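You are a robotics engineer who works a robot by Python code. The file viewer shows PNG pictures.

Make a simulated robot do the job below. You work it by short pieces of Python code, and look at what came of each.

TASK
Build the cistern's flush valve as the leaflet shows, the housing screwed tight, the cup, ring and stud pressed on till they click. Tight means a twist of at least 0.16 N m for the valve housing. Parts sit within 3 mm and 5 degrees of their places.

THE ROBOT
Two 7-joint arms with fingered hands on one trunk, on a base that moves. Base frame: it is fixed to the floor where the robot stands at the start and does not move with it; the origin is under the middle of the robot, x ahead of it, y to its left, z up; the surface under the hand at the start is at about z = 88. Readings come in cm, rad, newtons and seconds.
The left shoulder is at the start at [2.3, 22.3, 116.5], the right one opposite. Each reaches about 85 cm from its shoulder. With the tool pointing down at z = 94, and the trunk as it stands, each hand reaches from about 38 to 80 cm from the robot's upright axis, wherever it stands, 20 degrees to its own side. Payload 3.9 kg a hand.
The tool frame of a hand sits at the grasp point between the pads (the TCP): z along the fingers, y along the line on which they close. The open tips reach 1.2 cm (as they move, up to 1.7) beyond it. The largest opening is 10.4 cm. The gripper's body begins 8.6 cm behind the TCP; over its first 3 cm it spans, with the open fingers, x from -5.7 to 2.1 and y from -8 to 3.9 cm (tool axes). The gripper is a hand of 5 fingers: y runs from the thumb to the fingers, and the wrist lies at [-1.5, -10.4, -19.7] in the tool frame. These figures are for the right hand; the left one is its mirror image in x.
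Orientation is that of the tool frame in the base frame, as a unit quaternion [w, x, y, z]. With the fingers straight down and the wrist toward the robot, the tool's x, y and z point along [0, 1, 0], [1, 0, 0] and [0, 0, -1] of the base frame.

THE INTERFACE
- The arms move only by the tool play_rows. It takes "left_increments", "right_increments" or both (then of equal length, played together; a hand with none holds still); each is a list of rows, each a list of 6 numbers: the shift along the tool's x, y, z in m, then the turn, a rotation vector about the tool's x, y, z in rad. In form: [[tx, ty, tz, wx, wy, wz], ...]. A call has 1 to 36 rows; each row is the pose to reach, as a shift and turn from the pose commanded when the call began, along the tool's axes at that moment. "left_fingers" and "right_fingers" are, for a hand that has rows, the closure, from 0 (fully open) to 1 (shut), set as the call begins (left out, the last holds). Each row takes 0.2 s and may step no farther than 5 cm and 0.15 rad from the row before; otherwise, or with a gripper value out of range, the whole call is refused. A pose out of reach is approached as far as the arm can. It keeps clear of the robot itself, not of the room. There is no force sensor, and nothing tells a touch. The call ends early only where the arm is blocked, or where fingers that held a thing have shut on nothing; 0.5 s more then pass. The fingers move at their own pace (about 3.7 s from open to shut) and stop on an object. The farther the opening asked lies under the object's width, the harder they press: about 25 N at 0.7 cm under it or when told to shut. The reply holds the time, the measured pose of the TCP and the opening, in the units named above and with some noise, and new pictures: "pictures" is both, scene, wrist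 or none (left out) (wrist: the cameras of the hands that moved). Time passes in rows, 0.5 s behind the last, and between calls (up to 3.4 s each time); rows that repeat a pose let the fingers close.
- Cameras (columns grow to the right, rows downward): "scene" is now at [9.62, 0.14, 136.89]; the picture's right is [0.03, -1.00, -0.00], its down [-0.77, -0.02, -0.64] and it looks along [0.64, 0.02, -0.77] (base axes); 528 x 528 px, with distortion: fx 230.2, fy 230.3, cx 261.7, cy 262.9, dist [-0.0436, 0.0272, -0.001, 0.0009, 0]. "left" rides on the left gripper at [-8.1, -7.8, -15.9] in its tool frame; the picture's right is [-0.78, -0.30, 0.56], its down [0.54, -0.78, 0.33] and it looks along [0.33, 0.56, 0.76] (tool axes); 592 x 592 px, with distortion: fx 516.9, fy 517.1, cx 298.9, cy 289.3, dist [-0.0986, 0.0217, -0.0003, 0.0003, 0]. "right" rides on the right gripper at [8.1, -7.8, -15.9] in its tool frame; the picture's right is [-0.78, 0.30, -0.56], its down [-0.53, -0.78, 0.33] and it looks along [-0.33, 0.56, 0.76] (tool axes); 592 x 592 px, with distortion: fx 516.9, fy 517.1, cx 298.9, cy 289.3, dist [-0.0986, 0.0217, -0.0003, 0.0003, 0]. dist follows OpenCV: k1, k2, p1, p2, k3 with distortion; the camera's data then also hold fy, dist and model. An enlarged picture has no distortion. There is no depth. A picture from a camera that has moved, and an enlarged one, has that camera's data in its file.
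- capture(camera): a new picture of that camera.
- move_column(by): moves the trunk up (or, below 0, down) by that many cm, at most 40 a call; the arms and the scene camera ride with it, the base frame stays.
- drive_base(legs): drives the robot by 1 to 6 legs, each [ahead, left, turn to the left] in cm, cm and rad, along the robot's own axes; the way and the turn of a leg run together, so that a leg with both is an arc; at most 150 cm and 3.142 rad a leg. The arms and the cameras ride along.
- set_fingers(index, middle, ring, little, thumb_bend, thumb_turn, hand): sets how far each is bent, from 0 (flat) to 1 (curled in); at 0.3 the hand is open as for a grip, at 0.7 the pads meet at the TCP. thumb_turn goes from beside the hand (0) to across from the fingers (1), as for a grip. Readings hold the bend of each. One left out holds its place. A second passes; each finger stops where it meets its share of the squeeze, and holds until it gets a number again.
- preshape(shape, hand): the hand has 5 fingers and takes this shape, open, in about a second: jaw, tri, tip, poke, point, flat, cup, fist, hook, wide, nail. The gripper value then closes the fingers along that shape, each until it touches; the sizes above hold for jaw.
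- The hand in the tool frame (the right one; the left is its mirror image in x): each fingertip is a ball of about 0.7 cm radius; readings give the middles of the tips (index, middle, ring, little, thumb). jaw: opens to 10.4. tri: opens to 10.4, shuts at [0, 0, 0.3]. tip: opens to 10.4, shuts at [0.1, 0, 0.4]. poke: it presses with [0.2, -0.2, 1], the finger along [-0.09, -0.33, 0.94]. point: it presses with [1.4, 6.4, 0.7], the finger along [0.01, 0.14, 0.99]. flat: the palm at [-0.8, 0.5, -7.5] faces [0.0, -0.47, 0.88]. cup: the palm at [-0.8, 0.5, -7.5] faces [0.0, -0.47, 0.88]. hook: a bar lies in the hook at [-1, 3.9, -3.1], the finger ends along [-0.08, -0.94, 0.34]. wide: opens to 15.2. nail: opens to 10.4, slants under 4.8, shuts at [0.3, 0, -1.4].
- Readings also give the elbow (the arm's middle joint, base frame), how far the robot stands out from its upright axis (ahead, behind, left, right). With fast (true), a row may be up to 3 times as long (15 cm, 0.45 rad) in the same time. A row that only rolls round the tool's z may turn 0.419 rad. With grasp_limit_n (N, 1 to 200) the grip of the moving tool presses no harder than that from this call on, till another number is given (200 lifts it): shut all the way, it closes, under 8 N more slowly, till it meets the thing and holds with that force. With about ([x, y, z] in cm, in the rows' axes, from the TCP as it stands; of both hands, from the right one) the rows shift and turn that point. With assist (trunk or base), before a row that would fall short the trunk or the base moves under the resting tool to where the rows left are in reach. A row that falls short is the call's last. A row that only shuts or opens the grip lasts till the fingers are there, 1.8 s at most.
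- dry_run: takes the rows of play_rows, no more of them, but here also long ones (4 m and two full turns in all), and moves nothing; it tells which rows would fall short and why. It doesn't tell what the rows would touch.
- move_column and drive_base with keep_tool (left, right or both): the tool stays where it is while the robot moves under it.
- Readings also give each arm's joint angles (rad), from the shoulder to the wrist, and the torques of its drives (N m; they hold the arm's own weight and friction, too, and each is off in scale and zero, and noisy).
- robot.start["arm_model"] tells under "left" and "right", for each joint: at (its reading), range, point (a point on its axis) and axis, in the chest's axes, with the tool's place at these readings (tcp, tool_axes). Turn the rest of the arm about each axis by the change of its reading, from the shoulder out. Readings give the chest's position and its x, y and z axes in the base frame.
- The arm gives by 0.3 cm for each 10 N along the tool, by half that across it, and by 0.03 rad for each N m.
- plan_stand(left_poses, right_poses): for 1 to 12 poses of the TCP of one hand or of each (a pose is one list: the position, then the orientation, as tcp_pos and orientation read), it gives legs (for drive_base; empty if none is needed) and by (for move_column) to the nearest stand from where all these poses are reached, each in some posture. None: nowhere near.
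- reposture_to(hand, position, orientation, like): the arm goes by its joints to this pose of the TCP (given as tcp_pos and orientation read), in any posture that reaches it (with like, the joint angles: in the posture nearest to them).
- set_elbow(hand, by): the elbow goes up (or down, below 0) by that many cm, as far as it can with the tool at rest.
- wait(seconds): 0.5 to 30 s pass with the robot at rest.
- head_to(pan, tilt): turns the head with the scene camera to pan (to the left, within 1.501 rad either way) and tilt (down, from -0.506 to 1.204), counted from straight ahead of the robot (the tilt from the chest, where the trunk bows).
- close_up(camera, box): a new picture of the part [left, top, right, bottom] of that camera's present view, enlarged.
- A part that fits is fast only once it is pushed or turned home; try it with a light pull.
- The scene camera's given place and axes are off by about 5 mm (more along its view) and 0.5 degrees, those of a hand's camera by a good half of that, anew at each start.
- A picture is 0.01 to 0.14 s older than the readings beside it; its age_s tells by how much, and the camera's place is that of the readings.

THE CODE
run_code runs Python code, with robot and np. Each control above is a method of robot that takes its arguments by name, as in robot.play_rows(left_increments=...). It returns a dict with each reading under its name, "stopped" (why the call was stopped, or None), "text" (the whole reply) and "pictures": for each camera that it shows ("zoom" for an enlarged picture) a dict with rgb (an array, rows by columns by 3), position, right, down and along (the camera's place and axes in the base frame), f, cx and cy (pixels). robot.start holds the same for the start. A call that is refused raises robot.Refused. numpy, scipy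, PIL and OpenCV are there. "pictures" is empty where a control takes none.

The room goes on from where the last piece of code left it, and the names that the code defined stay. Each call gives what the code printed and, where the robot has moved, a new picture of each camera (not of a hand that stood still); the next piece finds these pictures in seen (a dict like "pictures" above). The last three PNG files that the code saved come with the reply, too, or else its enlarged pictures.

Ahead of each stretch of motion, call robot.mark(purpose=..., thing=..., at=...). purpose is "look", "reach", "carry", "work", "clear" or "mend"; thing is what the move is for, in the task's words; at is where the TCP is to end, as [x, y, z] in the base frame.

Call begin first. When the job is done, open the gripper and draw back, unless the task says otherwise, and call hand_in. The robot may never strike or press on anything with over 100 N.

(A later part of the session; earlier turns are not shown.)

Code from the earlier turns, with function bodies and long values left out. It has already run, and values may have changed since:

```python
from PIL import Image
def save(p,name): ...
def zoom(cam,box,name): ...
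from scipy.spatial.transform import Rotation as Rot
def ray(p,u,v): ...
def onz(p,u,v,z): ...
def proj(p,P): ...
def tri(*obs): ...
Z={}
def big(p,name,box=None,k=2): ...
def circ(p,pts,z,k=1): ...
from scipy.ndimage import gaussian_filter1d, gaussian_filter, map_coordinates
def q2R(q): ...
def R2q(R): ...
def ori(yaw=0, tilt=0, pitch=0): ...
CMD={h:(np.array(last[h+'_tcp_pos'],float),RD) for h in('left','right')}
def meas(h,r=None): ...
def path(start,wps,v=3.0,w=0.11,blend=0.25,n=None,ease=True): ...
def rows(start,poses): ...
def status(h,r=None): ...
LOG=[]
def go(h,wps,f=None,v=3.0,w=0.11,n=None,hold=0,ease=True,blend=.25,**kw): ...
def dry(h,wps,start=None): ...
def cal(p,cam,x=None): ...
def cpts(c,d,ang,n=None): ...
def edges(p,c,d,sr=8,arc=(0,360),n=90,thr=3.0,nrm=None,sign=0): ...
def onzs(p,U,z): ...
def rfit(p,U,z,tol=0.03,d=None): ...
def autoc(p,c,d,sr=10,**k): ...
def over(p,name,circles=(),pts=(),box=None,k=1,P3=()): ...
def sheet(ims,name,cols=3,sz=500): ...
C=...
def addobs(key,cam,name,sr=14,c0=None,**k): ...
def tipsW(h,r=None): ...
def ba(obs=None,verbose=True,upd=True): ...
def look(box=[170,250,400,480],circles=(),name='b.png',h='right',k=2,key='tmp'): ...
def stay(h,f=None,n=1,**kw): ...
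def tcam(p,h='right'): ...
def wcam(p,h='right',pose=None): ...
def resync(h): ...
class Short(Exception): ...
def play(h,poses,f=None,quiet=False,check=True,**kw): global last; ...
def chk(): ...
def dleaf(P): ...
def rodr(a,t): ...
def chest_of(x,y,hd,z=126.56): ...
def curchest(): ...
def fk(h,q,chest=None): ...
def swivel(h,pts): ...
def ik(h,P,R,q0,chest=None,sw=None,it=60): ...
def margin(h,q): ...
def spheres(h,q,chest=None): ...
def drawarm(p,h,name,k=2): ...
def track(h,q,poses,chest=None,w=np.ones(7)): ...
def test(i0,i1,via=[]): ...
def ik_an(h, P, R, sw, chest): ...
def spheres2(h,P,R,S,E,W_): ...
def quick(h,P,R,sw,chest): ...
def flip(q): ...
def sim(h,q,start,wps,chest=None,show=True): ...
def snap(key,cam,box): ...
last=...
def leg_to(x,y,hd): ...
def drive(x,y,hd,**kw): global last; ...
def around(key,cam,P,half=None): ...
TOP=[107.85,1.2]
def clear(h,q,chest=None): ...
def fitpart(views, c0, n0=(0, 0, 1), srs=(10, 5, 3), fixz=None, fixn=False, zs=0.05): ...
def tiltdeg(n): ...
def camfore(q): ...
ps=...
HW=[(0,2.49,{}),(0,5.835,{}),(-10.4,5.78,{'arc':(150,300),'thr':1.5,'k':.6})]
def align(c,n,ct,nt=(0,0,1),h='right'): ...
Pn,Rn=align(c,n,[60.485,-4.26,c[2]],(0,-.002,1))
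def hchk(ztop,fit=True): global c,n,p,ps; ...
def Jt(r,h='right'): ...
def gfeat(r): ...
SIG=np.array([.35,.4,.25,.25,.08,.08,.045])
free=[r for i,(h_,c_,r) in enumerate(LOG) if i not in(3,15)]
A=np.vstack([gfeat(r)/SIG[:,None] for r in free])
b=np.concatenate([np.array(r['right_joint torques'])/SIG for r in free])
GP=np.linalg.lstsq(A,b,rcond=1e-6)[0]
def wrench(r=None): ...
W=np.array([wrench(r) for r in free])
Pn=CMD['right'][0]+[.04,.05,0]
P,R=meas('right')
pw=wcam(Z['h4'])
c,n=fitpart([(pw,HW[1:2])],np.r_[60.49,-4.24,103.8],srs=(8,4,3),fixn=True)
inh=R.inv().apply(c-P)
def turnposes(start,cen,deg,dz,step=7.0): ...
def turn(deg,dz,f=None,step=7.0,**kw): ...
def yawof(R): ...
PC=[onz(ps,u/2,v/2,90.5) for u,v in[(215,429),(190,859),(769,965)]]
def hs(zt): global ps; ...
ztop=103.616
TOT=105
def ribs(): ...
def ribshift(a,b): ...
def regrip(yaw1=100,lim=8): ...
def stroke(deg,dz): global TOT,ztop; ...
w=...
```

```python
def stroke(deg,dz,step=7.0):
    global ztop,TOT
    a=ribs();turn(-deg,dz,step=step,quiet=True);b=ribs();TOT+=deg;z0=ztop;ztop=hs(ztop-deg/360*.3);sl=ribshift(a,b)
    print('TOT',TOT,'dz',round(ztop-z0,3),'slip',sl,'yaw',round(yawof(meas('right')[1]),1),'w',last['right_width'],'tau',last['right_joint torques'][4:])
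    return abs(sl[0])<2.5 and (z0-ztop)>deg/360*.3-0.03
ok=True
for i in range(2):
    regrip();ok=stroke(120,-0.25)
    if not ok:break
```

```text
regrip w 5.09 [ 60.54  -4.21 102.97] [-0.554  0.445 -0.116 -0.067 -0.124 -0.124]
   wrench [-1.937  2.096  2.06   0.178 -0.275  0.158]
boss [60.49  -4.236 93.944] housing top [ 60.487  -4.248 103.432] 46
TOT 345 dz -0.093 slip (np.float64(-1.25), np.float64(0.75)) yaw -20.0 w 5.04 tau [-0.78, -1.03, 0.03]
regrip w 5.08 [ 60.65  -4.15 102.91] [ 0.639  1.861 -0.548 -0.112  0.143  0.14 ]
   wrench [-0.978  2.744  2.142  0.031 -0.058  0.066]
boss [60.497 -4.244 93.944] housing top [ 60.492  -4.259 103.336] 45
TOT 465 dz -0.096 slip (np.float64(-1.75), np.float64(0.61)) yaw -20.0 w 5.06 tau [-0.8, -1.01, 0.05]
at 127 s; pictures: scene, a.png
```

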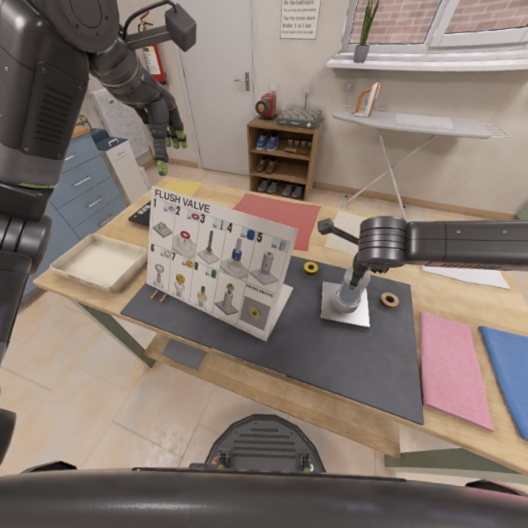

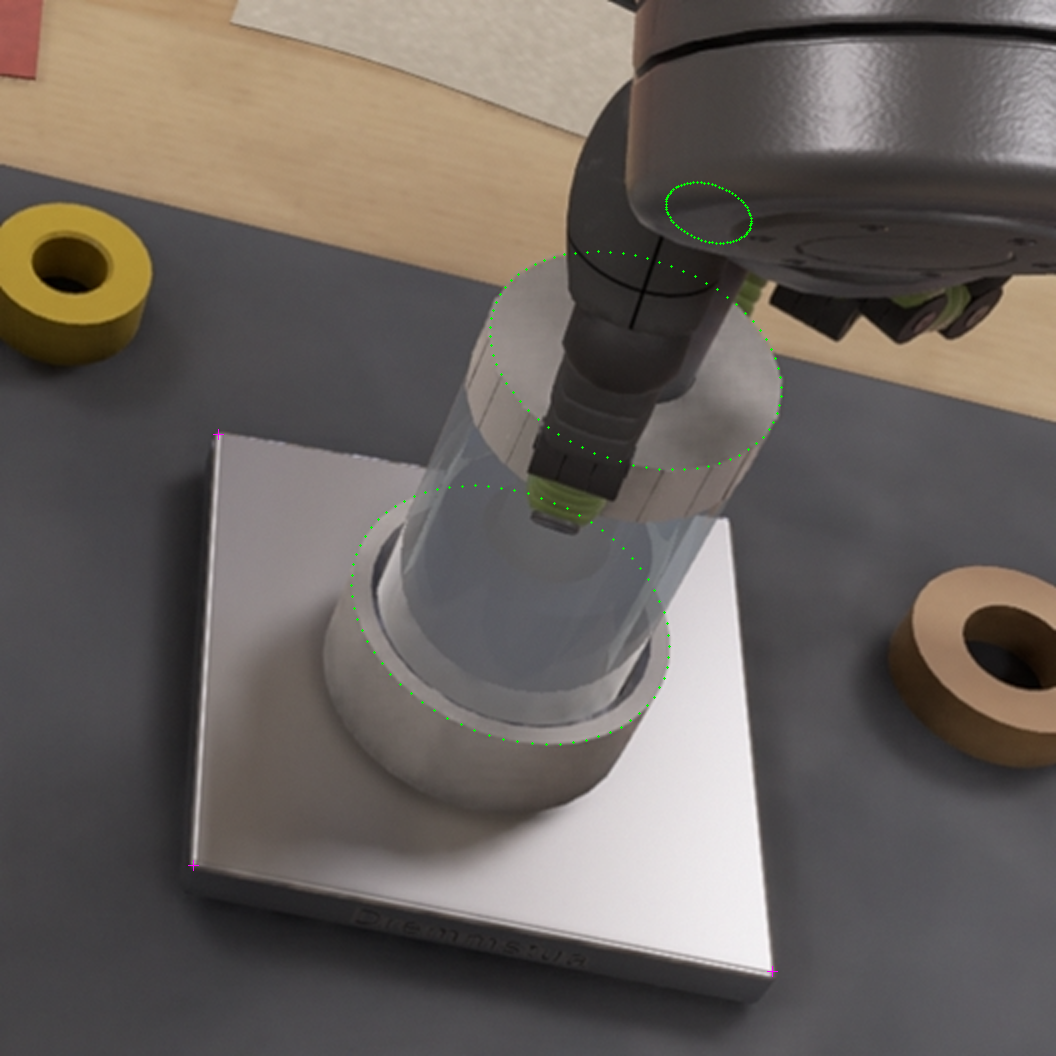

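```python
regrip()
ok=stroke(60,-0.2)
if ok and wrench()[5]<0.35:ok=stroke(60,-0.05)
```

```text
regrip w 4.99 [ 60.49  -4.08 102.87] [-0.498 -0.584  1.105  0.068 -0.007  0.006]
   wrench [-1.422  2.406  1.698 -0.046 -0.263 -0.056]
boss [60.493 -4.242 93.944] housing top [ 60.495  -4.236 103.275] 51
TOT 525 dz -0.061 slip (np.float64(-2.5), np.float64(0.39)) yaw 40.1 w 4.99 tau [-0.65, -0.08, 0.06]
at 137 s; pictures: scene, right, a.png
```

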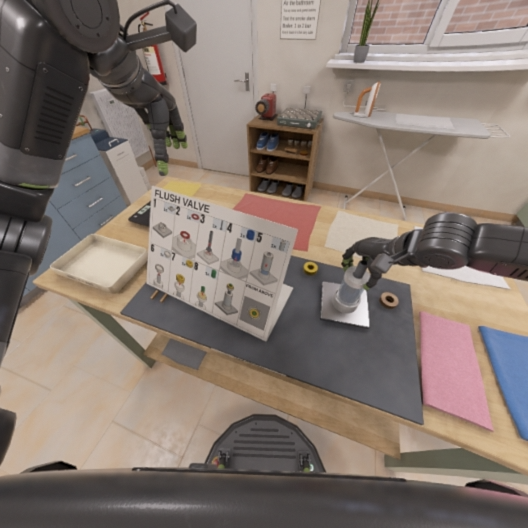

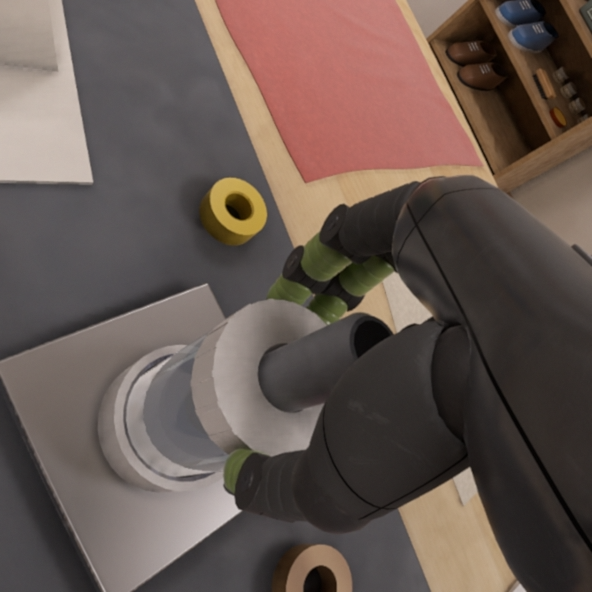

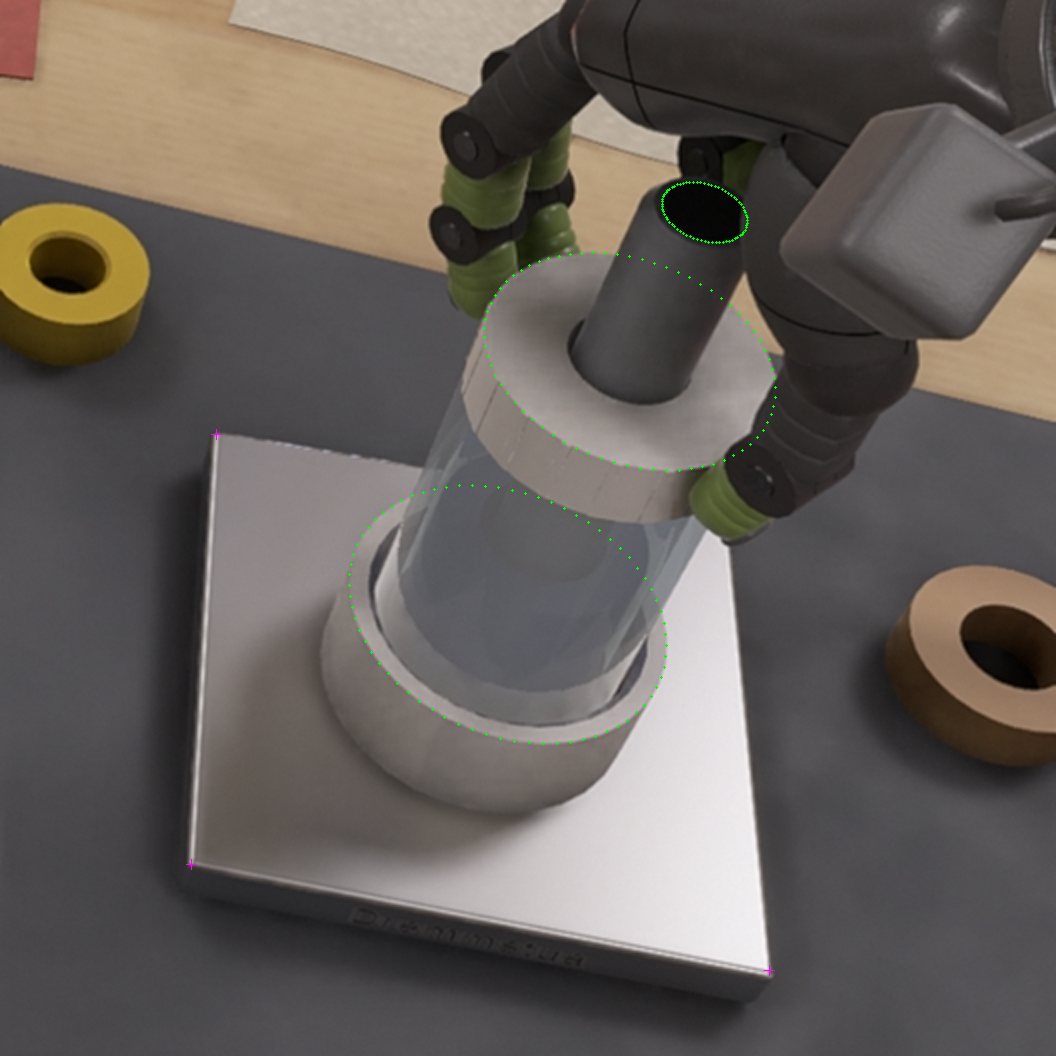

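```python
def stroke(deg,dz,step=7.0):
    global ztop,TOT
    a=ribs();ia=Z['rib']['rgb'];turn(-deg,dz,step=step,quiet=True);b=ribs();TOT+=deg;z0=ztop;ztop=hs(ztop-deg/360*.3);sl=ribshift(a,b)
    Image.fromarray(np.hstack([ia,Z['rib']['rgb']])).save('b.png')
    print('TOT',TOT,'dz',round(ztop-z0,3),'slip',sl,'yaw',round(yawof(meas('right')[1]),1),'w',last['right_width'],'tau',last['right_joint torques'][4:],last['right_fingertips'])
    return (abs(sl[0])<3) and (z0-ztop)>deg/360*.3-0.025
ok=stroke(60,-0.06)
```

```text
wrench [-3.914 -8.532  2.404 -0.341 -0.218  0.34 ]
boss [60.511 -4.241 93.944] housing top [ 60.51   -4.243 103.25 ] 41
TOT 585 dz -0.026 slip (np.float64(7.75), np.float64(0.72)) yaw -19.6 w 4.71 tau [-1.33, 1.63, 0.84] [[0.8, 3.23, 0.43], [-0.99, 2.79, 0.39], [-2.54, -0.41, -6.66], [-3.7, -0.61, -7.14], [-0.7, -3.3, 0.23]]
at 140 s; pictures: scene, right, a.png, b.png
```

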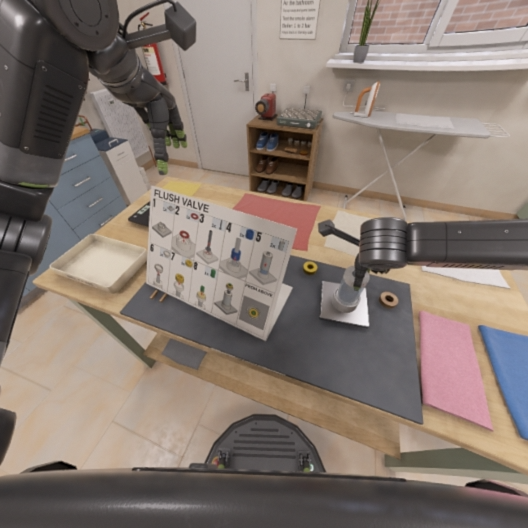

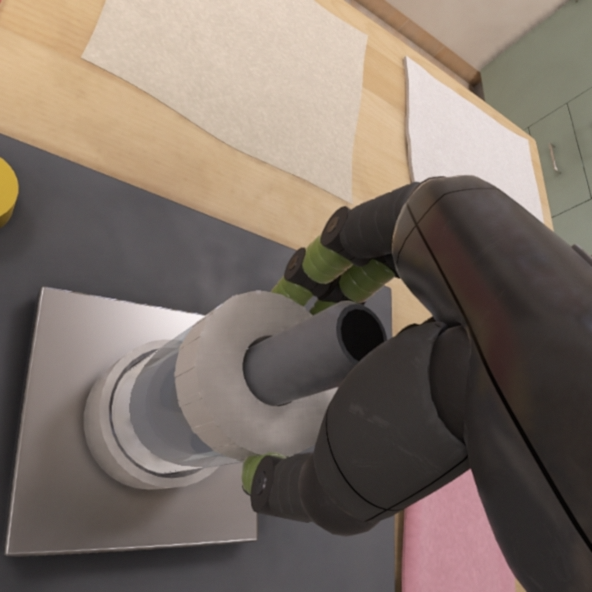

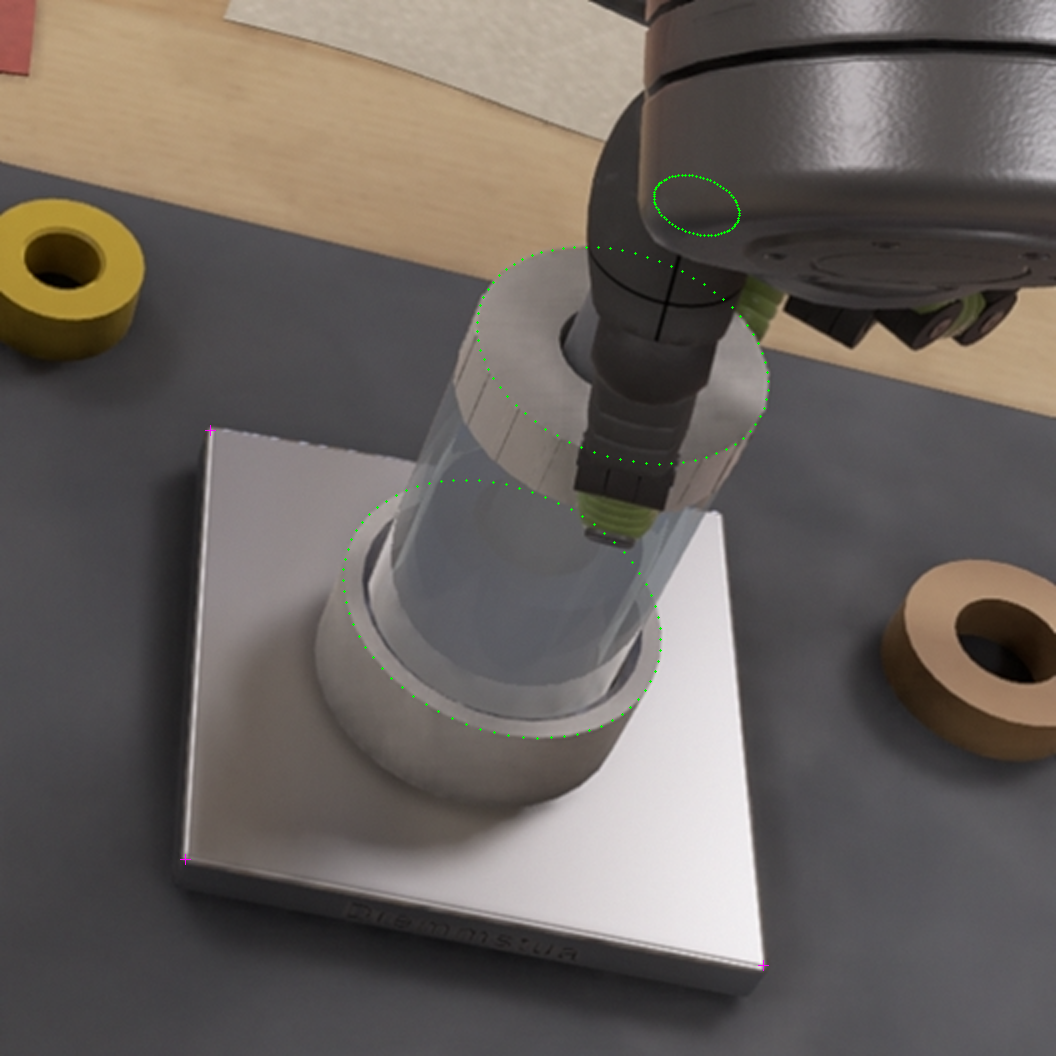

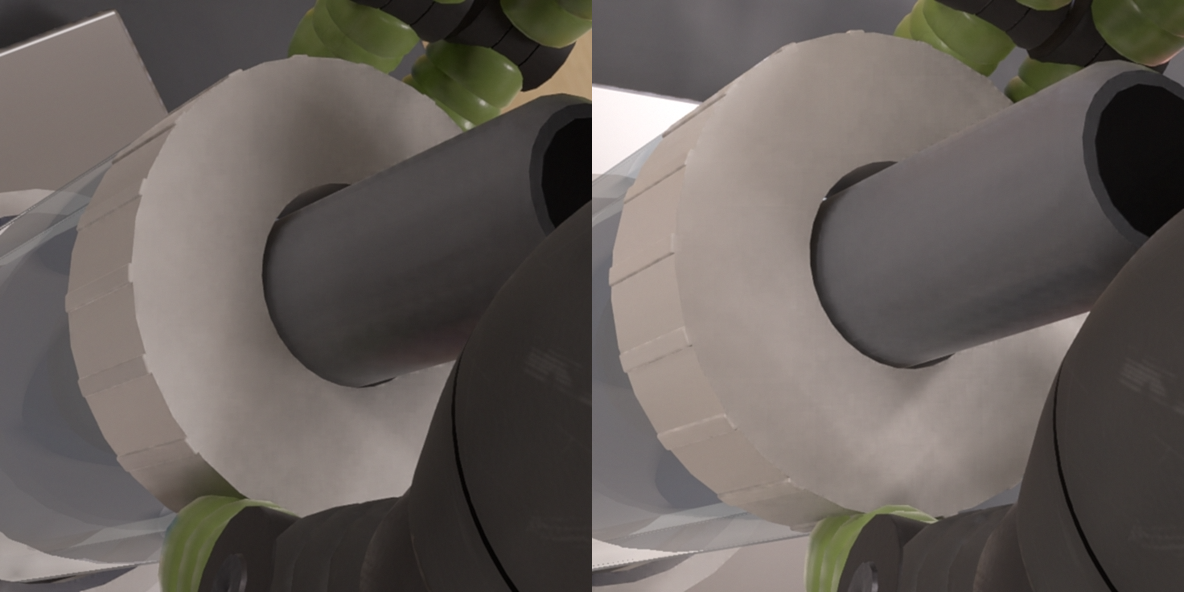

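```python
def sample(n):
    global last
    out=[last]
    for i in range(n):
        last=robot.wait(seconds=0.5);out.append(last)
    return out
SA=sample(4);TA=np.array([r['right_joint torques'] for r in SA]);print(TA);print(np.array([r['right_tcp_pos'] for r in SA]))
robot.mark(purpose='clear',thing='valve housing',at=[60.5,-4.2,102.8])
P,R=CMD['right'];play('right',[(P+[0,0,.12],R),(P+[0,0,.22],R)],0.3)
SB=sample(3);TB=np.array([r['right_joint torques'] for r in SB]);print(TB)
d=(np.mean([gfeat(r)@GP for r in SA],0)-TA.mean(0))-(np.mean([gfeat(r)@GP for r in SB],0)-TB.mean(0));print(d)
J,pts,ax,p_,Rm=Jt(SA[-1]);Pm=np.mean([r['right_tcp_pos'] for r in SA],0);cen=p_+(np.array([60.5,-4.24,102.4])-Pm)
J=np.c_[np.cross(ax,(cen-pts)/100),ax];sg=SIG*np.sqrt(1/5+1/4)
for pm in (.1,.3,10):
    Jw=J/sg[:,None];H=Jw.T@Jw+np.diag(1/np.array([30,30,50,pm,pm,3.])**2);print(pm,np.linalg.solve(H,Jw.T@(d/sg)),np.sqrt(np.diag(np.linalg.inv(H))))
hs(103.25)
```

```text
[[13.38 -4.12  9.23  0.8  -1.33  1.63  0.84]
 [13.71 -4.73  9.05  0.9  -1.41  1.61  0.84]
 [13.62 -4.71  9.13  1.12 -1.39  1.63  0.83]
 [13.67 -4.89  9.41  0.96 -1.4   1.63  0.81]
 [13.71 -4.81  9.14  0.78 -1.39  1.62  0.81]]
[[ 60.55  -4.79 102.72]
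 [ 60.55  -4.77 102.71]
 [ 60.55  -4.77 102.71]
 [ 60.55  -4.77 102.71]
 [ 60.55  -4.77 102.71]]
right t 142.8 stop None pos [ 60.67  -4.28 102.93] err [0.164 0.064 0.154] rot err(deg,base) [-0.028 -0.16   0.05 ] w 5.7
   q [1.758, 0.838, -1.936, 2.149, 0.942, -1.555, 1.984] tau [13.89, -2.6, 7.47, 1.35, -0.78, -0.36, 0.11] elbow [47.16, -31.49, 130.35] chest [9.76, 5.55, 126.69]
   tips [[0.81, 3.67, 0.4], [-1.0, 3.42, 0.45], [-2.45, -0.59, -6.45], [-3.69, -0.6, -6.96], [-0.68, -3.77, 0.21]] bend [0.47, 0.49, 1.0, 1.0, 0.48, 1.0]
[[13.89 -2.6   7.47  1.35 -0.78 -0.36  0.11]
 [13.26 -1.66  7.22  1.32 -0.88 -0.34  0.08]
 [13.54 -1.78  7.01  1.13 -0.86 -0.33  0.1 ]
 [13.31 -1.89  7.16  1.15 -0.86 -0.34  0.13]]
[-0.141  2.641 -1.98   0.348  0.537 -1.968 -0.721]
0.1 [-3.897 -9.766  2.993 -0.015 -0.023  0.427] [0.435 0.465 0.477 0.089 0.081 0.059]
0.3 [-3.972 -9.63   2.926 -0.047 -0.051  0.412] [0.554 0.797 0.504 0.166 0.125 0.095]
10 [-3.989 -9.551  2.899 -0.064 -0.059  0.403] [0.598 0.948 0.515 0.199 0.139 0.112]
boss [60.507 -4.236 93.944] housing top [ 60.505  -4.243 103.261] 51
at 144 s; pictures: scene, right, a.png
```

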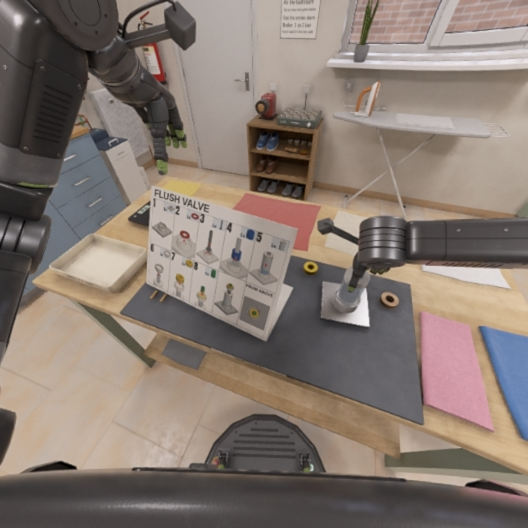

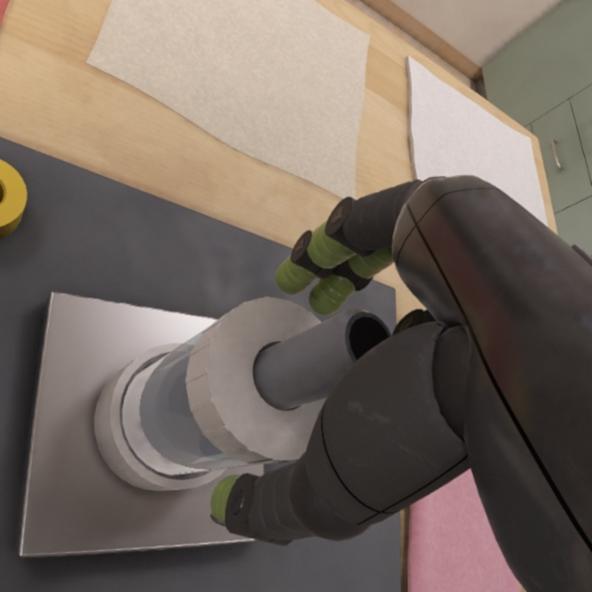

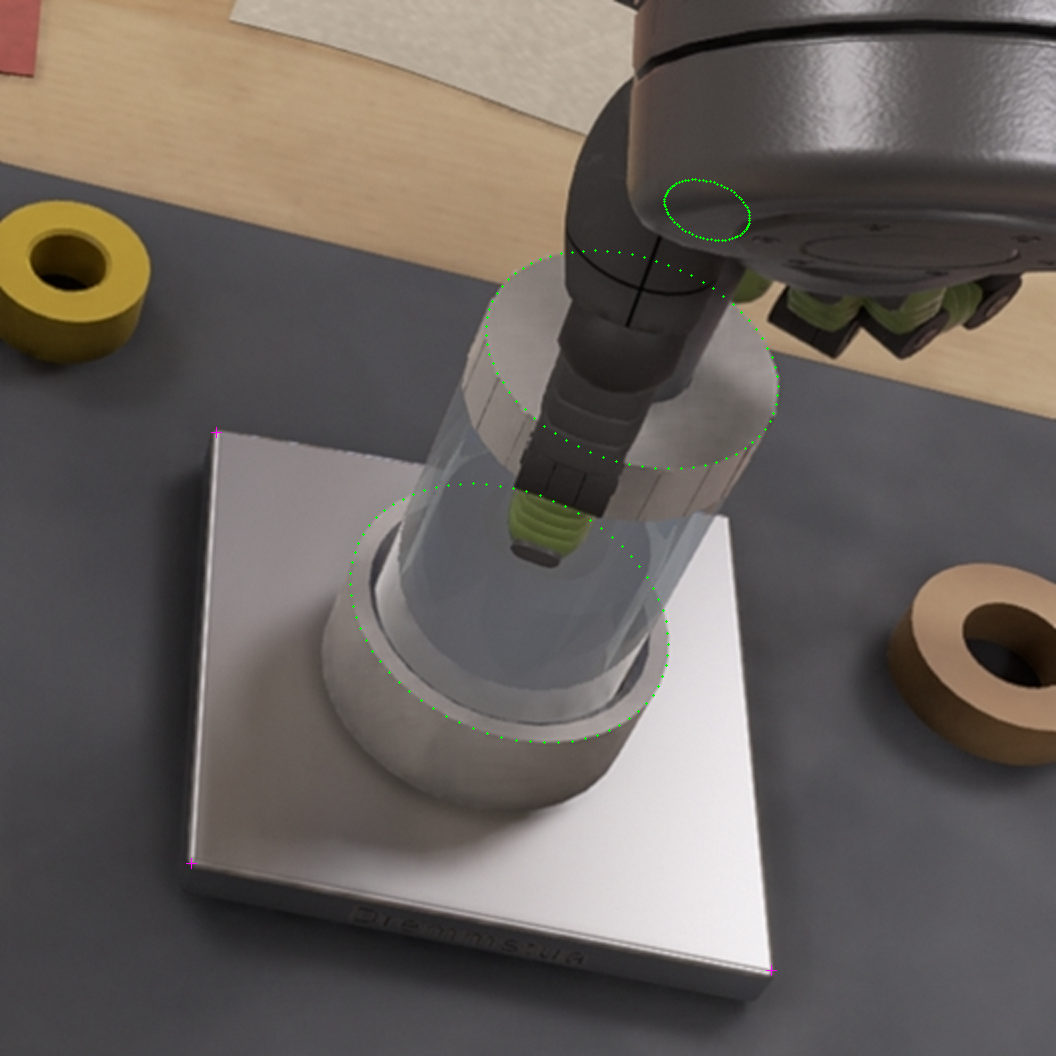

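```python
def ride(pose,st0,st1):
    Rz=Rot.from_euler('z',st1[2]-st0[2],degrees=True);return Rz.apply(np.array(pose[0])-np.r_[st0[:2],0])+np.r_[st1[:2],0],Rz*pose[1]
b=last['robot x, y, heading'];st0=(b[0],b[1],np.degrees(b[2]));print(st0,chest_of(*st0)[0],last['chest position'])
qn=np.array(last['right_joint angles'])
gc=np.r_[C['cup'][0][:2],91.75];gs=np.r_[C['stud'][0][:2],91.9]
def evalp(st,g,R,sw):
    ch=chest_of(*st);q,e=ik('right',g,R,[1.5,0.7,-1.7,1.2,2.2,-1.0,-0.8],ch,sw)
    return None if e>3e-3 else (clear('right',q,ch),margin('right',q),round(camfore(q),1),round(q[3],2))
TOP[:]=[107.85,1.2]
for st in [(13,10,50),(13,12,60),(13.5,16,45),(13.5,16,55),(13.5,22,45),(13.5,22,55)]:
    print('cup',st)
    for R,nm in [(ori(80),'80/0'),(ori(100),'100/0'),(ori(70,15),'70/15'),(ori(90,10),'90/10')]:
        print('   ',nm,[evalp(st,gc,R,sw) for sw in (5,25)])
TOP[:]=[110.3,2.7]
for st in [(13,8,35),(13,12,30),(13,12,40),(13.5,16,30),(13.5,16,45),(13.5,22,25),(13.5,22,45)]:
    print('stud',st)
    for R,nm in [(ori(80),'80/0'),(ori(100),'100/0'),(ori(70,15),'70/15')]:
        print('   ',nm,[evalp(st,gs,R,sw) for sw in (5,25)])
```

```text
(12.34, 6.2, np.float64(14.610423775835992)) [  9.61   5.85 126.56] [9.75, 5.54, 126.69]
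cup (13, 10, 50)
    80/0 [((2.7, 'cam'), (0.98, 3), np.float64(4.7), np.float64(1.15)), ((2.7, 'cam'), (0.5, 3), np.float64(4.7), np.float64(1.15))]
    100/0 [((3.8, 'fore'), (0.82, 5), np.float64(3.7), np.float64(0.92)), ((5.1, 'fore'), (0.4, 5), np.float64(3.9), np.float64(0.92))]
    70/15 [((4.7, 'fore'), (0.93, 5), np.float64(4.7), np.float64(1.03)), ((4.7, 'cam'), (0.49, 5), np.float64(4.7), np.float64(1.03))]
    90/10 [((3.3, 'fore'), (0.72, 5), np.float64(3.8), np.float64(0.81)), ((4.4, 'fore'), (0.31, 5), np.float64(3.8), np.float64(0.81))]
cup (13, 12, 60)
    80/0 [((2.7, 'cam'), (1.11, 4), np.float64(4.7), np.float64(1.41)), ((2.7, 'cam'), (0.44, 3), np.float64(4.7), np.float64(1.41))]
    100/0 [((5.7, 'cam'), (0.93, 5), np.float64(4.1), np.float64(1.22)), ((5.7, 'cam'), (0.5, 3), np.float64(4.2), np.float64(1.22))]
    70/15 [((4.7, 'cam'), (1.06, 5), np.float64(4.7), np.float64(1.29)), ((4.7, 'cam'), (0.5, 3), np.float64(4.7), np.float64(1.29))]
    90/10 [((6.1, 'fore'), (0.83, 5), np.float64(4.1), np.float64(1.14)), ((6.1, 'cam'), (0.4, 5), np.float64(4.2), np.float64(1.14))]
cup (13.5, 16, 45)
    80/0 [((2.7, 'cam'), (0.98, 3), np.float64(4.7), np.float64(1.26)), ((2.7, 'cam'), (0.48, 3), np.float64(4.7), np.float64(1.26))]
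    100/0 [((3.7, 'fore'), (0.83, 5), np.float64(3.7), np.float64(1.05)), ((5.4, 'fore'), (0.42, 5), np.float64(3.9), np.float64(1.05))]
    70/15 [((4.3, 'fore'), (0.94, 5), np.float64(4.7), np.float64(1.13)), ((4.7, 'cam'), (0.49, 5), np.float64(4.7), np.float64(1.13))]
    90/10 [((3.4, 'fore'), (0.74, 5), np.float64(3.8), np.float64(0.95)), ((4.9, 'fore'), (0.33, 5), np.float64(3.9), np.float64(0.95))]
cup (13.5, 16, 55)
    80/0 [((2.7, 'cam'), (1.07, 4), np.float64(4.7), np.float64(1.45)), ((2.7, 'cam'), (0.43, 3), np.float64(4.7), np.float64(1.45))]
    100/0 [((5.7, 'fore'), (0.92, 5), np.float64(4.0), np.float64(1.26)), ((5.7, 'cam'), (0.48, 3), np.float64(4.2), np.float64(1.26))]
    70/15 [((4.7, 'cam'), (1.04, 5), np.float64(4.7), np.float64(1.33)), ((4.7, 'cam'), (0.49, 3), np.float64(4.7), np.float64(1.33))]
    90/10 [((5.5, 'upper'), (0.83, 5), np.float64(4.1), np.float64(1.18)), ((6.1, 'cam'), (0.4, 5), np.float64(4.2), np.float64(1.18))]
cup (13.5, 22, 45)
    80/0 [((2.7, 'cam'), (1.04, 3), np.float64(4.7), np.float64(1.41)), ((2.7, 'cam'), (0.45, 3), np.float64(4.7), np.float64(1.41))]
    100/0 [((3.6, 'fore'), (0.86, 5), np.float64(3.6), np.float64(1.22)), ((5.7, 'cam'), (0.45, 5), np.float64(4.0), np.float64(1.22))]
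    70/15 [((3.9, 'fore'), (0.95, 5), np.float64(4.7), np.float64(1.28)), ((4.7, 'cam'), (0.49, 3), np.float64(4.7), np.float64(1.28))]
    90/10 [((3.4, 'fore'), (0.77, 5), np.float64(3.8), np.float64(1.13)), ((5.5, 'fore'), (0.36, 5), np.float64(3.9), np.float64(1.13))]
cup (13.5, 22, 55)
    80/0 [((2.7, 'cam'), (0.95, 4), np.float64(4.7), np.float64(1.57)), ((2.7, 'cam'), (0.35, 3), np.float64(4.7), np.float64(1.57))]
    100/0 [((5.0, 'upper'), (0.93, 5), np.float64(3.9), np.float64(1.4)), ((5.7, 'cam'), (0.43, 3), np.float64(4.2), np.float64(1.4))]
    70/15 [((4.7, 'cam'), (1.03, 5), np.float64(4.7), np.float64(1.45)), ((4.7, 'cam'), (0.44, 3), np.float64(4.7), np.float64(1.45))]
    90/10 [((4.4, 'upper'), (0.84, 5), np.float64(4.0), np.float64(1.32)), ((6.1, 'cam'), (0.42, 5), np.float64(4.1), np.float64(1.32))]
stud (13, 8, 35)
    80/0 [((2.8, 'cam'), (0.91, 3), np.float64(4.7), np.float64(1.08)), ((2.8, 'cam'), (0.51, 3), np.float64(4.7), np.float64(1.08))]
    100/0 [((4.1, 'fore-stem'), (0.75, 5), np.float64(3.2), np.float64(0.82)), ((5.0, 'fore'), (0.35, 5), np.float64(3.4), np.float64(0.82))]
    70/15 [((3.0, 'fore-stem'), (0.84, 5), np.float64(4.7), np.float64(0.94)), ((4.8, 'cam'), (0.4, 5), np.float64(4.7), np.float64(0.94))]
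stud (13, 12, 30)
    80/0 [((2.8, 'cam'), (0.9, 3), np.float64(4.7), np.float64(1.09)), ((2.8, 'cam'), (0.5, 3), np.float64(4.7), np.float64(1.09))]
    100/0 [((4.0, 'fore'), (0.73, 5), np.float64(2.9), np.float64(0.83)), ((4.2, 'fore'), (0.33, 5), np.float64(3.2), np.float64(0.83))]
    70/15 [((3.1, 'fore-stem'), (0.8, 5), np.float64(4.5), np.float64(0.93)), ((4.8, 'cam'), (0.37, 5), np.float64(4.5), np.float64(0.93))]
stud (13, 12, 40)
    80/0 [((2.8, 'cam'), (0.96, 3), np.float64(4.7), np.float64(1.31)), ((2.8, 'cam'), (0.47, 3), np.float64(4.7), np.float64(1.31))]
    100/0 [((4.2, 'fore-stem'), (0.84, 5), np.float64(3.6), np.float64(1.11)), ((5.8, 'cam'), (0.42, 5), np.float64(3.9), np.float64(1.11))]
    70/15 [((3.2, 'fore-stem'), (0.93, 5), np.float64(4.7), np.float64(1.18)), ((4.8, 'cam'), (0.49, 5), np.float64(4.7), np.float64(1.18))]
stud (13.5, 16, 30)
    80/0 [((2.8, 'cam'), (0.92, 3), np.float64(4.7), np.float64(1.23)), ((2.8, 'cam'), (0.49, 3), np.float64(4.7), np.float64(1.23))]
    100/0 [((4.3, 'fore-stem'), (0.77, 5), np.float64(3.1), np.float64(1.0)), ((5.0, 'fore'), (0.36, 5), np.float64(3.4), np.float64(1.0))]
    70/15 [((3.2, 'fore-stem'), (0.84, 5), np.float64(4.6), np.float64(1.08)), ((4.8, 'cam'), (0.4, 5), np.float64(4.6), np.float64(1.08))]
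stud (13.5, 16, 45)
    80/0 [((2.8, 'cam'), (1.0, 4), np.float64(4.7), np.float64(1.51)), ((2.8, 'cam'), (0.41, 3), np.float64(4.7), np.float64(1.51))]
    100/0 [((4.4, 'fore-stem'), (0.9, 5), np.float64(3.8), np.float64(1.33)), ((5.8, 'cam'), (0.46, 3), np.float64(4.1), np.float64(1.33))]
    70/15 [((3.3, 'fore-stem'), (1.0, 5), np.float64(4.7), np.float64(1.39)), ((4.8, 'cam'), (0.46, 3), np.float64(4.7), np.float64(1.39))]
stud (13.5, 22, 25)
    80/0 [((2.8, 'cam'), (0.92, 3), np.float64(4.5), np.float64(1.25)), ((2.8, 'cam'), (0.48, 3), np.float64(4.6), np.float64(1.25))]
    100/0 [((3.1, 'fore'), (0.75, 5), np.float64(2.7), np.float64(1.02)), ((3.8, 'fore'), (0.35, 5), np.float64(3.1), np.float64(1.02))]
    70/15 [((3.6, 'fore-stem'), (0.79, 5), np.float64(4.3), np.float64(1.08)), ((4.2, 'fore'), (0.36, 5), np.float64(4.3), np.float64(1.08))]
stud (13.5, 22, 45)
    80/0 [((2.8, 'cam'), (0.91, 4), np.float64(4.7), np.float64(1.6)), ((2.8, 'cam'), (0.35, 3), np.float64(4.7), np.float64(1.6))]
    100/0 [((4.4, 'fore-stem'), (0.9, 5), np.float64(3.5), np.float64(1.43)), ((5.8, 'cam'), (0.42, 3), np.float64(4.0), np.float64(1.43))]
    70/15 [((3.3, 'fore-stem'), (0.97, 5), np.float64(4.7), np.float64(1.47)), ((4.8, 'cam'), (0.43, 3), np.float64(4.7), np.float64(1.47))]
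at 144 s; pictures: none, as the robot has not moved
```

```python
TOP[:]=[107.85,1.2];stC=(12.5,15,56);Rc=ori(100)
pre=ride(((76,36,118),Rc),stC,st0);print(pre[0],yawof(pre[1]))
P,R=CMD['right'];wps=[(P+[0,0,9],ori(0)),pre]
q=sim('right',qn,CMD['right'],wps)
print([clear('right',q,chest_of(*(np.array(st0)+(np.array(stC)-st0)*t))) for t in np.linspace(0,1,6)])
sim('right',q,ride(pre,st0,stC),[(gc+[1.5,-1,9],Rc),(gc+[0,0,3],Rc),(gc,Rc)],chest_of(*stC))
robot.mark(purpose='reach',thing='cup',at=[float(x) for x in gc])
go('right',wps,f=0.28,blend=.25,w=.12)
drive(*stC)
```

```text
[ 73.864 -20.03  118.   ] 58.610423775836
   [ 60.506  -4.344 111.776] q [ 1.95  0.98 -1.84  2.19  1.12 -1.42  1.51] sw 9 err 0.0 minclear (6.6, 'cam') margin (0.33, 4)
   [ 73.864 -20.03  118.   ] q [ 1.89  1.11 -1.69  1.23  2.04 -1.25 -0.68] sw -3 err 0.0 minclear (15.2, 'cam') margin (0.35, 4)
[(29.6, 'cam-stem'), (23.8, 'fing'), (19.9, 'fing'), (17.5, 'fing'), (13.7, 'fing'), (8.8, 'fing')]
   [ 75.593  36.803 100.75 ] q [ 1.56  1.12 -1.76  1.26  2.1  -0.89 -0.84] sw 9 err 0.0 minclear (5.1, 'cam') margin (0.76, 5)
   [74.093 37.803 94.75 ] q [ 1.44  1.07 -1.77  1.25  2.12 -0.76 -0.88] sw 13 err 0.0 minclear (3.9, 'cam') margin (0.74, 5)
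   [74.093 37.803 91.75 ] q [ 1.37  1.04 -1.77  1.21  2.16 -0.71 -0.94] sw 15 err 0.0 minclear (5.0, 'cam') margin (0.7, 5)
right t 147.9 stop None pos [ 74.04 -20.16 118.02] err [ 0.176 -0.13   0.02 ] rot err(deg,base) [0.172 0.19  0.286] w 7.55
   q [1.881, 1.115, -1.672, 1.229, 2.037, -1.269, -0.672] tau [14.21, -4.28, 8.12, 1.26, 0.1, 0.63, 0.13] elbow [41.28, -38.47, 131.56] chest [9.83, 5.55, 126.73]
   tips [[0.91, 4.36, 0.47], [-0.91, 4.52, 0.36], [-2.43, -0.66, -5.67], [-3.62, -0.82, -6.21], [0.04, -4.51, 0.27]] bend [0.41, 0.41, 0.95, 0.96, 0.41, 0.99]
leg [5.325638623807207, 7.237256803499358, 0.7223843811168246] now [12.8   15.14   0.979] 56.092568143307595 None
right t 150.7 stop None pos [ 76.24  35.91 118.09] err [-0.033 -0.325  0.09 ] rot err(deg,base) [-0.134  0.218  0.006] w 7.55
   q [1.881, 1.115, -1.674, 1.23, 2.035, -1.267, -0.67] tau [13.87, -3.91, 8.11, 1.22, 0.21, 0.54, 0.08] elbow [63.94, 0.34, 131.6] chest [11.23, 12.77, 126.72]
   tips [[0.91, 4.36, 0.47], [-0.91, 4.52, 0.36], [-2.43, -0.66, -5.67], [-3.62, -0.82, -6.21], [0.04, -4.51, 0.27]] bend [0.41, 0.41, 0.95, 0.96, 0.41, 0.99]
right_elbow: [63.94, 0.34, 131.6]
trunk travel left (down, up): [-38.1, 1.0]
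robot x, y, heading: [12.8, 15.14, 0.979]
stands out: [59.2, 30.8, 45.3, 57.3]
chest position: [11.23, 12.77, 126.72]
chest axes: [[0.5589, 0.8292, -0.0028], [-0.8292, 0.5589, 0.0009], [0.0023, 0.0018, 1.0]]
head pan, tilt: [0.026, 0.829]
at 151 s; pictures: scene, right, left
```

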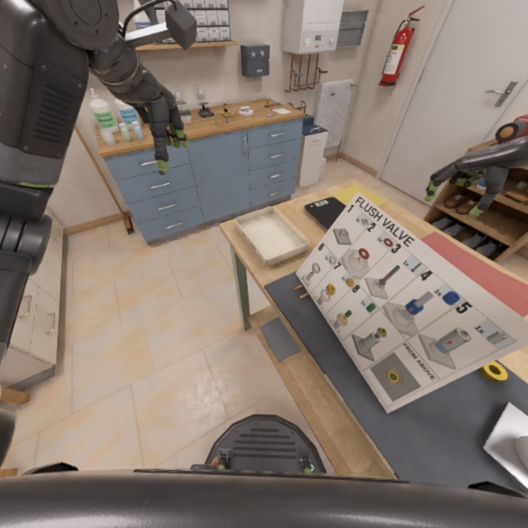

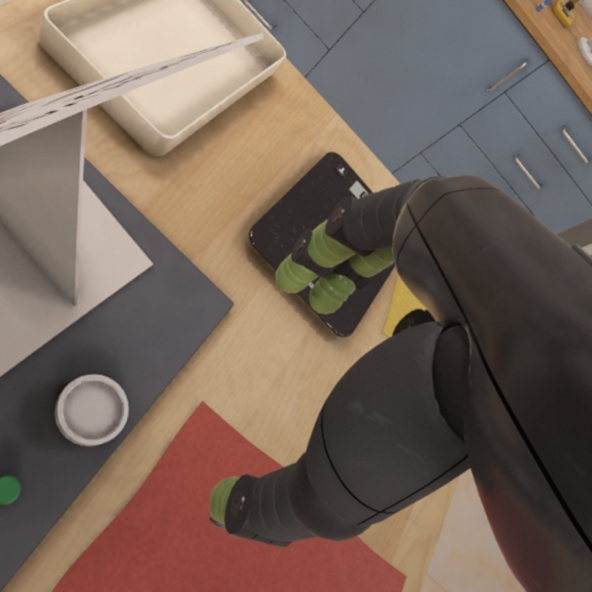

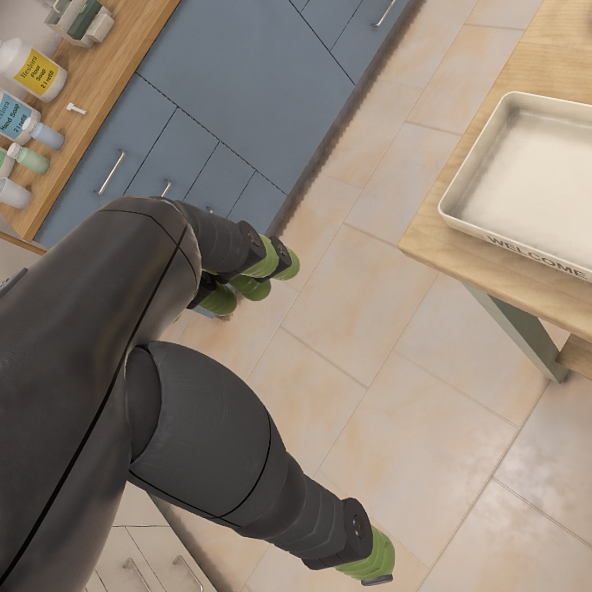

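```python
CMD['right']=(np.array([76.24,35.95,118.06]),Rot.from_rotvec(np.radians([-.1,.2,0]))*CMD['right'][1])
p=around('c1','right',C['cup'][0]);print(autoc(p,*C['cup'],20)[:2],autoc(wcam(Z['c1']),*C['cup'],20)[:2])
wps=[(gc+[1.5,-1,9],Rc),(gc+[0,0,3],Rc)]
sim('right',last['right_joint angles'],CMD['right'],wps+[(gc,Rc)])
go('right',wps,v=2.5,hold=1);print(clear('right',last['right_joint angles']))
p=look(box=[120,270,380,530],circles=[C['cup'],C['stud']],key='c2');print(autoc(p,*C['cup'],20)[:2],autoc(wcam(Z['c2']),*C['cup'],20)[:2],autoc(wcam(Z['c2'],pose=CMD['right']),*C['cup'],20)[:2])
```

```text
(array([74.017, 37.762, 91.974]), np.float64(5.411081498918468)) (array([73.982, 37.772, 91.974]), np.float64(5.406355998659694))
   [ 75.593  36.803 100.75 ] q [ 1.55  1.12 -1.74  1.28  2.08 -0.88 -0.82] sw 9 err 0.0 minclear (5.1, 'cam') margin (0.77, 6)
   [74.093 37.803 94.75 ] q [ 1.43  1.08 -1.76  1.27  2.1  -0.75 -0.85] sw 13 err 0.0 minclear (3.9, 'cam') margin (0.77, 5)
   [74.093 37.803 91.75 ] q [ 1.36  1.05 -1.76  1.23  2.13 -0.7  -0.91] sw 14 err 0.0 minclear (5.0, 'cam') margin (0.73, 5)
right t 153.6 stop None pos [74.04 37.88 94.75] err [-0.053  0.077  0.   ] rot err(deg,base) [-0.134  0.218  0.098] w 7.55
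   q [1.435, 1.084, -1.763, 1.281, 2.098, -0.75, -0.85] tau [14.06, 0.76, 7.66, 1.43, 0.05, 0.55, 0.13] elbow [64.32, 1.75, 124.08] chest [11.24, 12.74, 126.73]
   tips [[0.91, 4.36, 0.47], [-0.91, 4.52, 0.36], [-2.43, -0.66, -5.67], [-3.62, -0.82, -6.21], [0.04, -4.51, 0.27]] bend [0.41, 0.41, 0.95, 0.96, 0.41, 0.99]
(4.1, 'cam')
(array([74.07 , 37.74 , 91.974]), np.float64(5.403503238451926)) (array([73.96 , 38.036, 91.974]), np.float64(5.419210041933107)) (array([74.026, 37.967, 91.974]), np.float64(5.425414043958875))
at 154 s; pictures: scene, right, b.png
```

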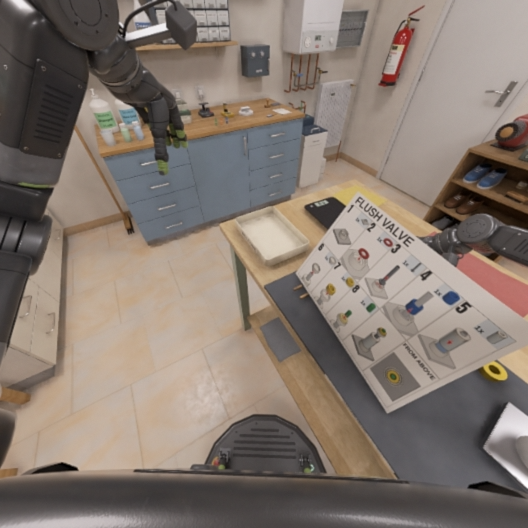

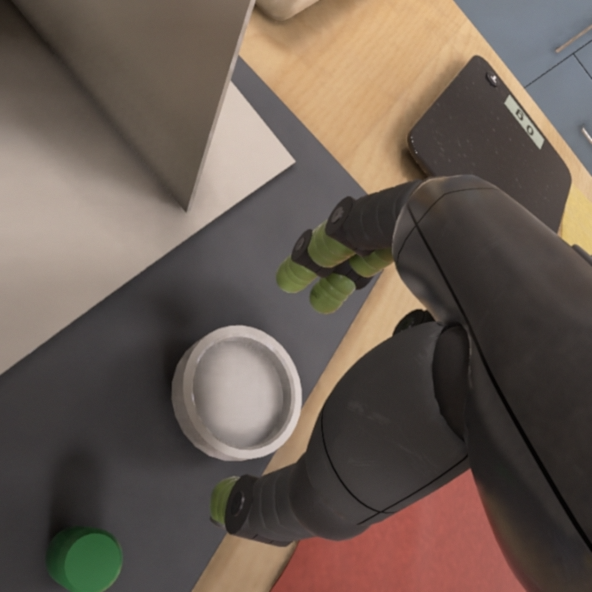

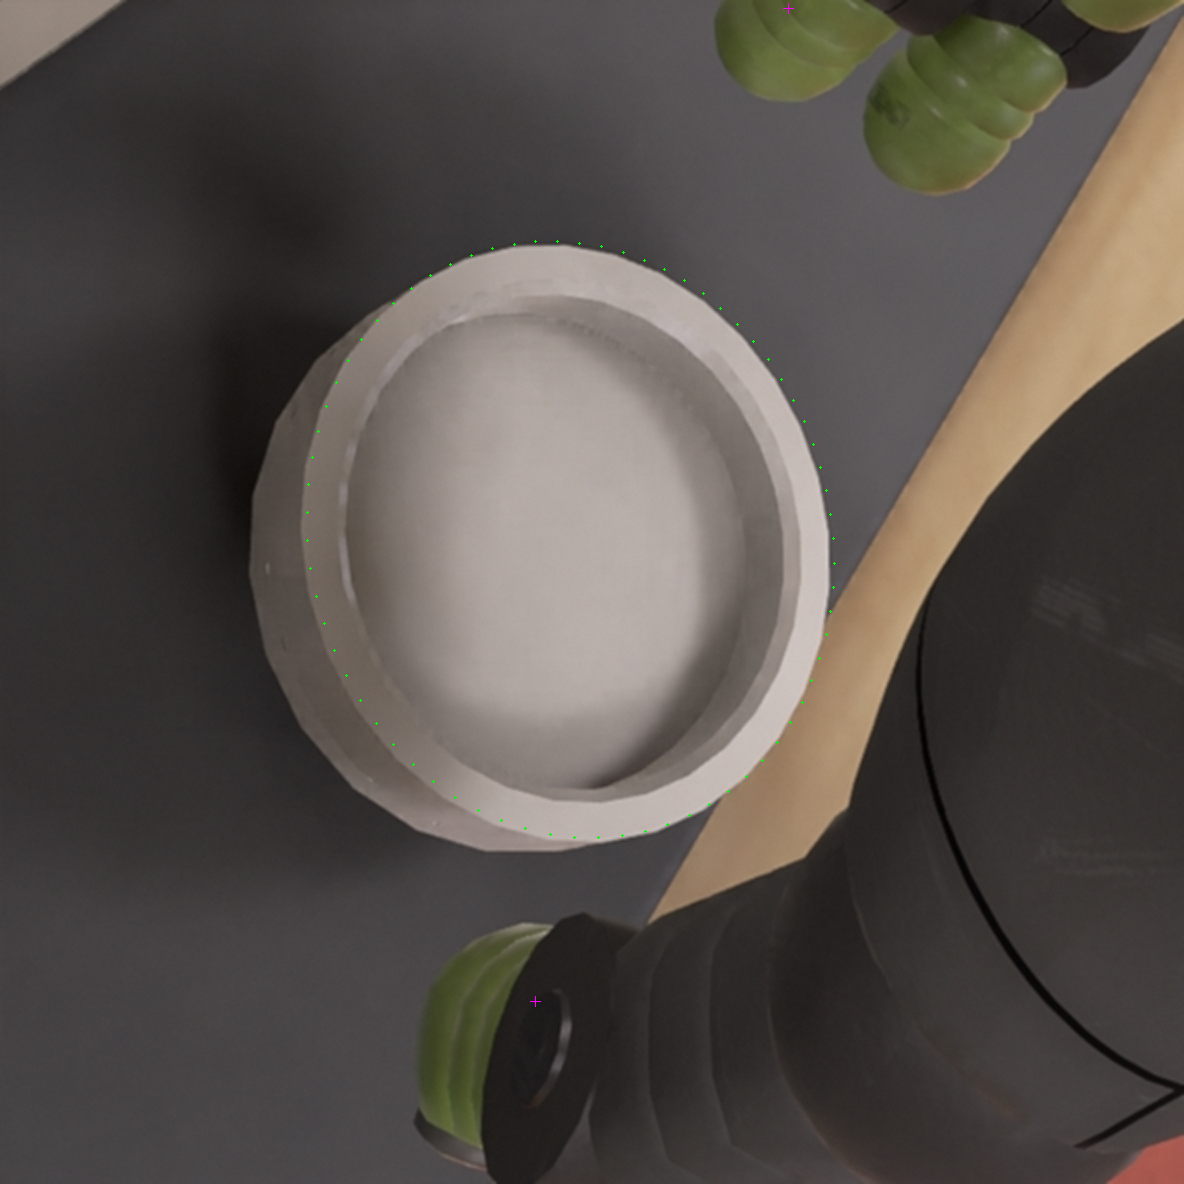

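```python
g2=np.array([74.02,38.02,91.85])
go('right',[(g2,Rc)],v=1.2,f=0.36,grasp_limit_n=12)
stay('right',1.0,1)
p=look(box=[160,250,400,490],circles=[C['cup']],key='c3');pw=wcam(Z['c3'],pose=CMD['right'])
CU=[(0,5.41,{}),(-.14,4.48,{'k':.4,'arc':(-40,140)}),(-1.2,5.41,{'k':.6,'arc':(170,300)})]
c,n=fitpart([(pw,CU)],autoc(pw,*C['cup'],20)[0]);print(c,tiltdeg(n));inh=Rc.inv().apply(c-CMD['right'][0]);print(inh)
over(pw,'b.png',circles=[(c,5.41,n),(c-1.2*n,5.41,n),(c-.14*n,4.48,n)],k=2);
```

```text
right t 154.9 stop None pos [73.93 37.96 91.9 ] err [-0.09 -0.06  0.05] rot err(deg,base) [-0.02   0.228  0.098] w 6.7
   q [1.36, 1.052, -1.742, 1.237, 2.119, -0.71, -0.897] tau [14.08, 1.49, 7.92, 1.48, 0.1, 0.44, 0.12] elbow [64.47, 2.62, 122.89] chest [11.24, 12.75, 126.73]
   tips [[0.89, 4.03, 0.41], [-0.92, 3.93, 0.41], [-2.57, -0.67, -5.53], [-3.67, -0.77, -6.09], [-0.02, -4.11, 0.24]] bend [0.44, 0.45, 0.95, 0.96, 0.44, 0.99]
right t 156.6 stop None pos [73.93 37.92 91.89] err [-0.09 -0.1   0.04] rot err(deg,base) [-0.124  0.104  0.098] w 4.53
   q [1.36, 1.054, -1.742, 1.239, 2.117, -0.71, -0.897] tau [14.28, 1.4, 7.69, 1.36, 0.15, 0.48, 0.12] elbow [64.47, 2.62, 122.89] chest [11.24, 12.75, 126.73]
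   tips [[0.91, 2.89, 0.48], [-0.9, 2.85, 0.42], [-2.59, -0.68, -6.13], [-3.6, -0.64, -6.7], [0.0, -3.31, 0.27]] bend [0.53, 0.53, 0.99, 1.0, 0.51, 1.0]
[74.022 37.963 92.019] [-0.198 -0.224]
[ 0.008 -0.056 -0.169]
at 157 s; pictures: scene, right, b.png
```

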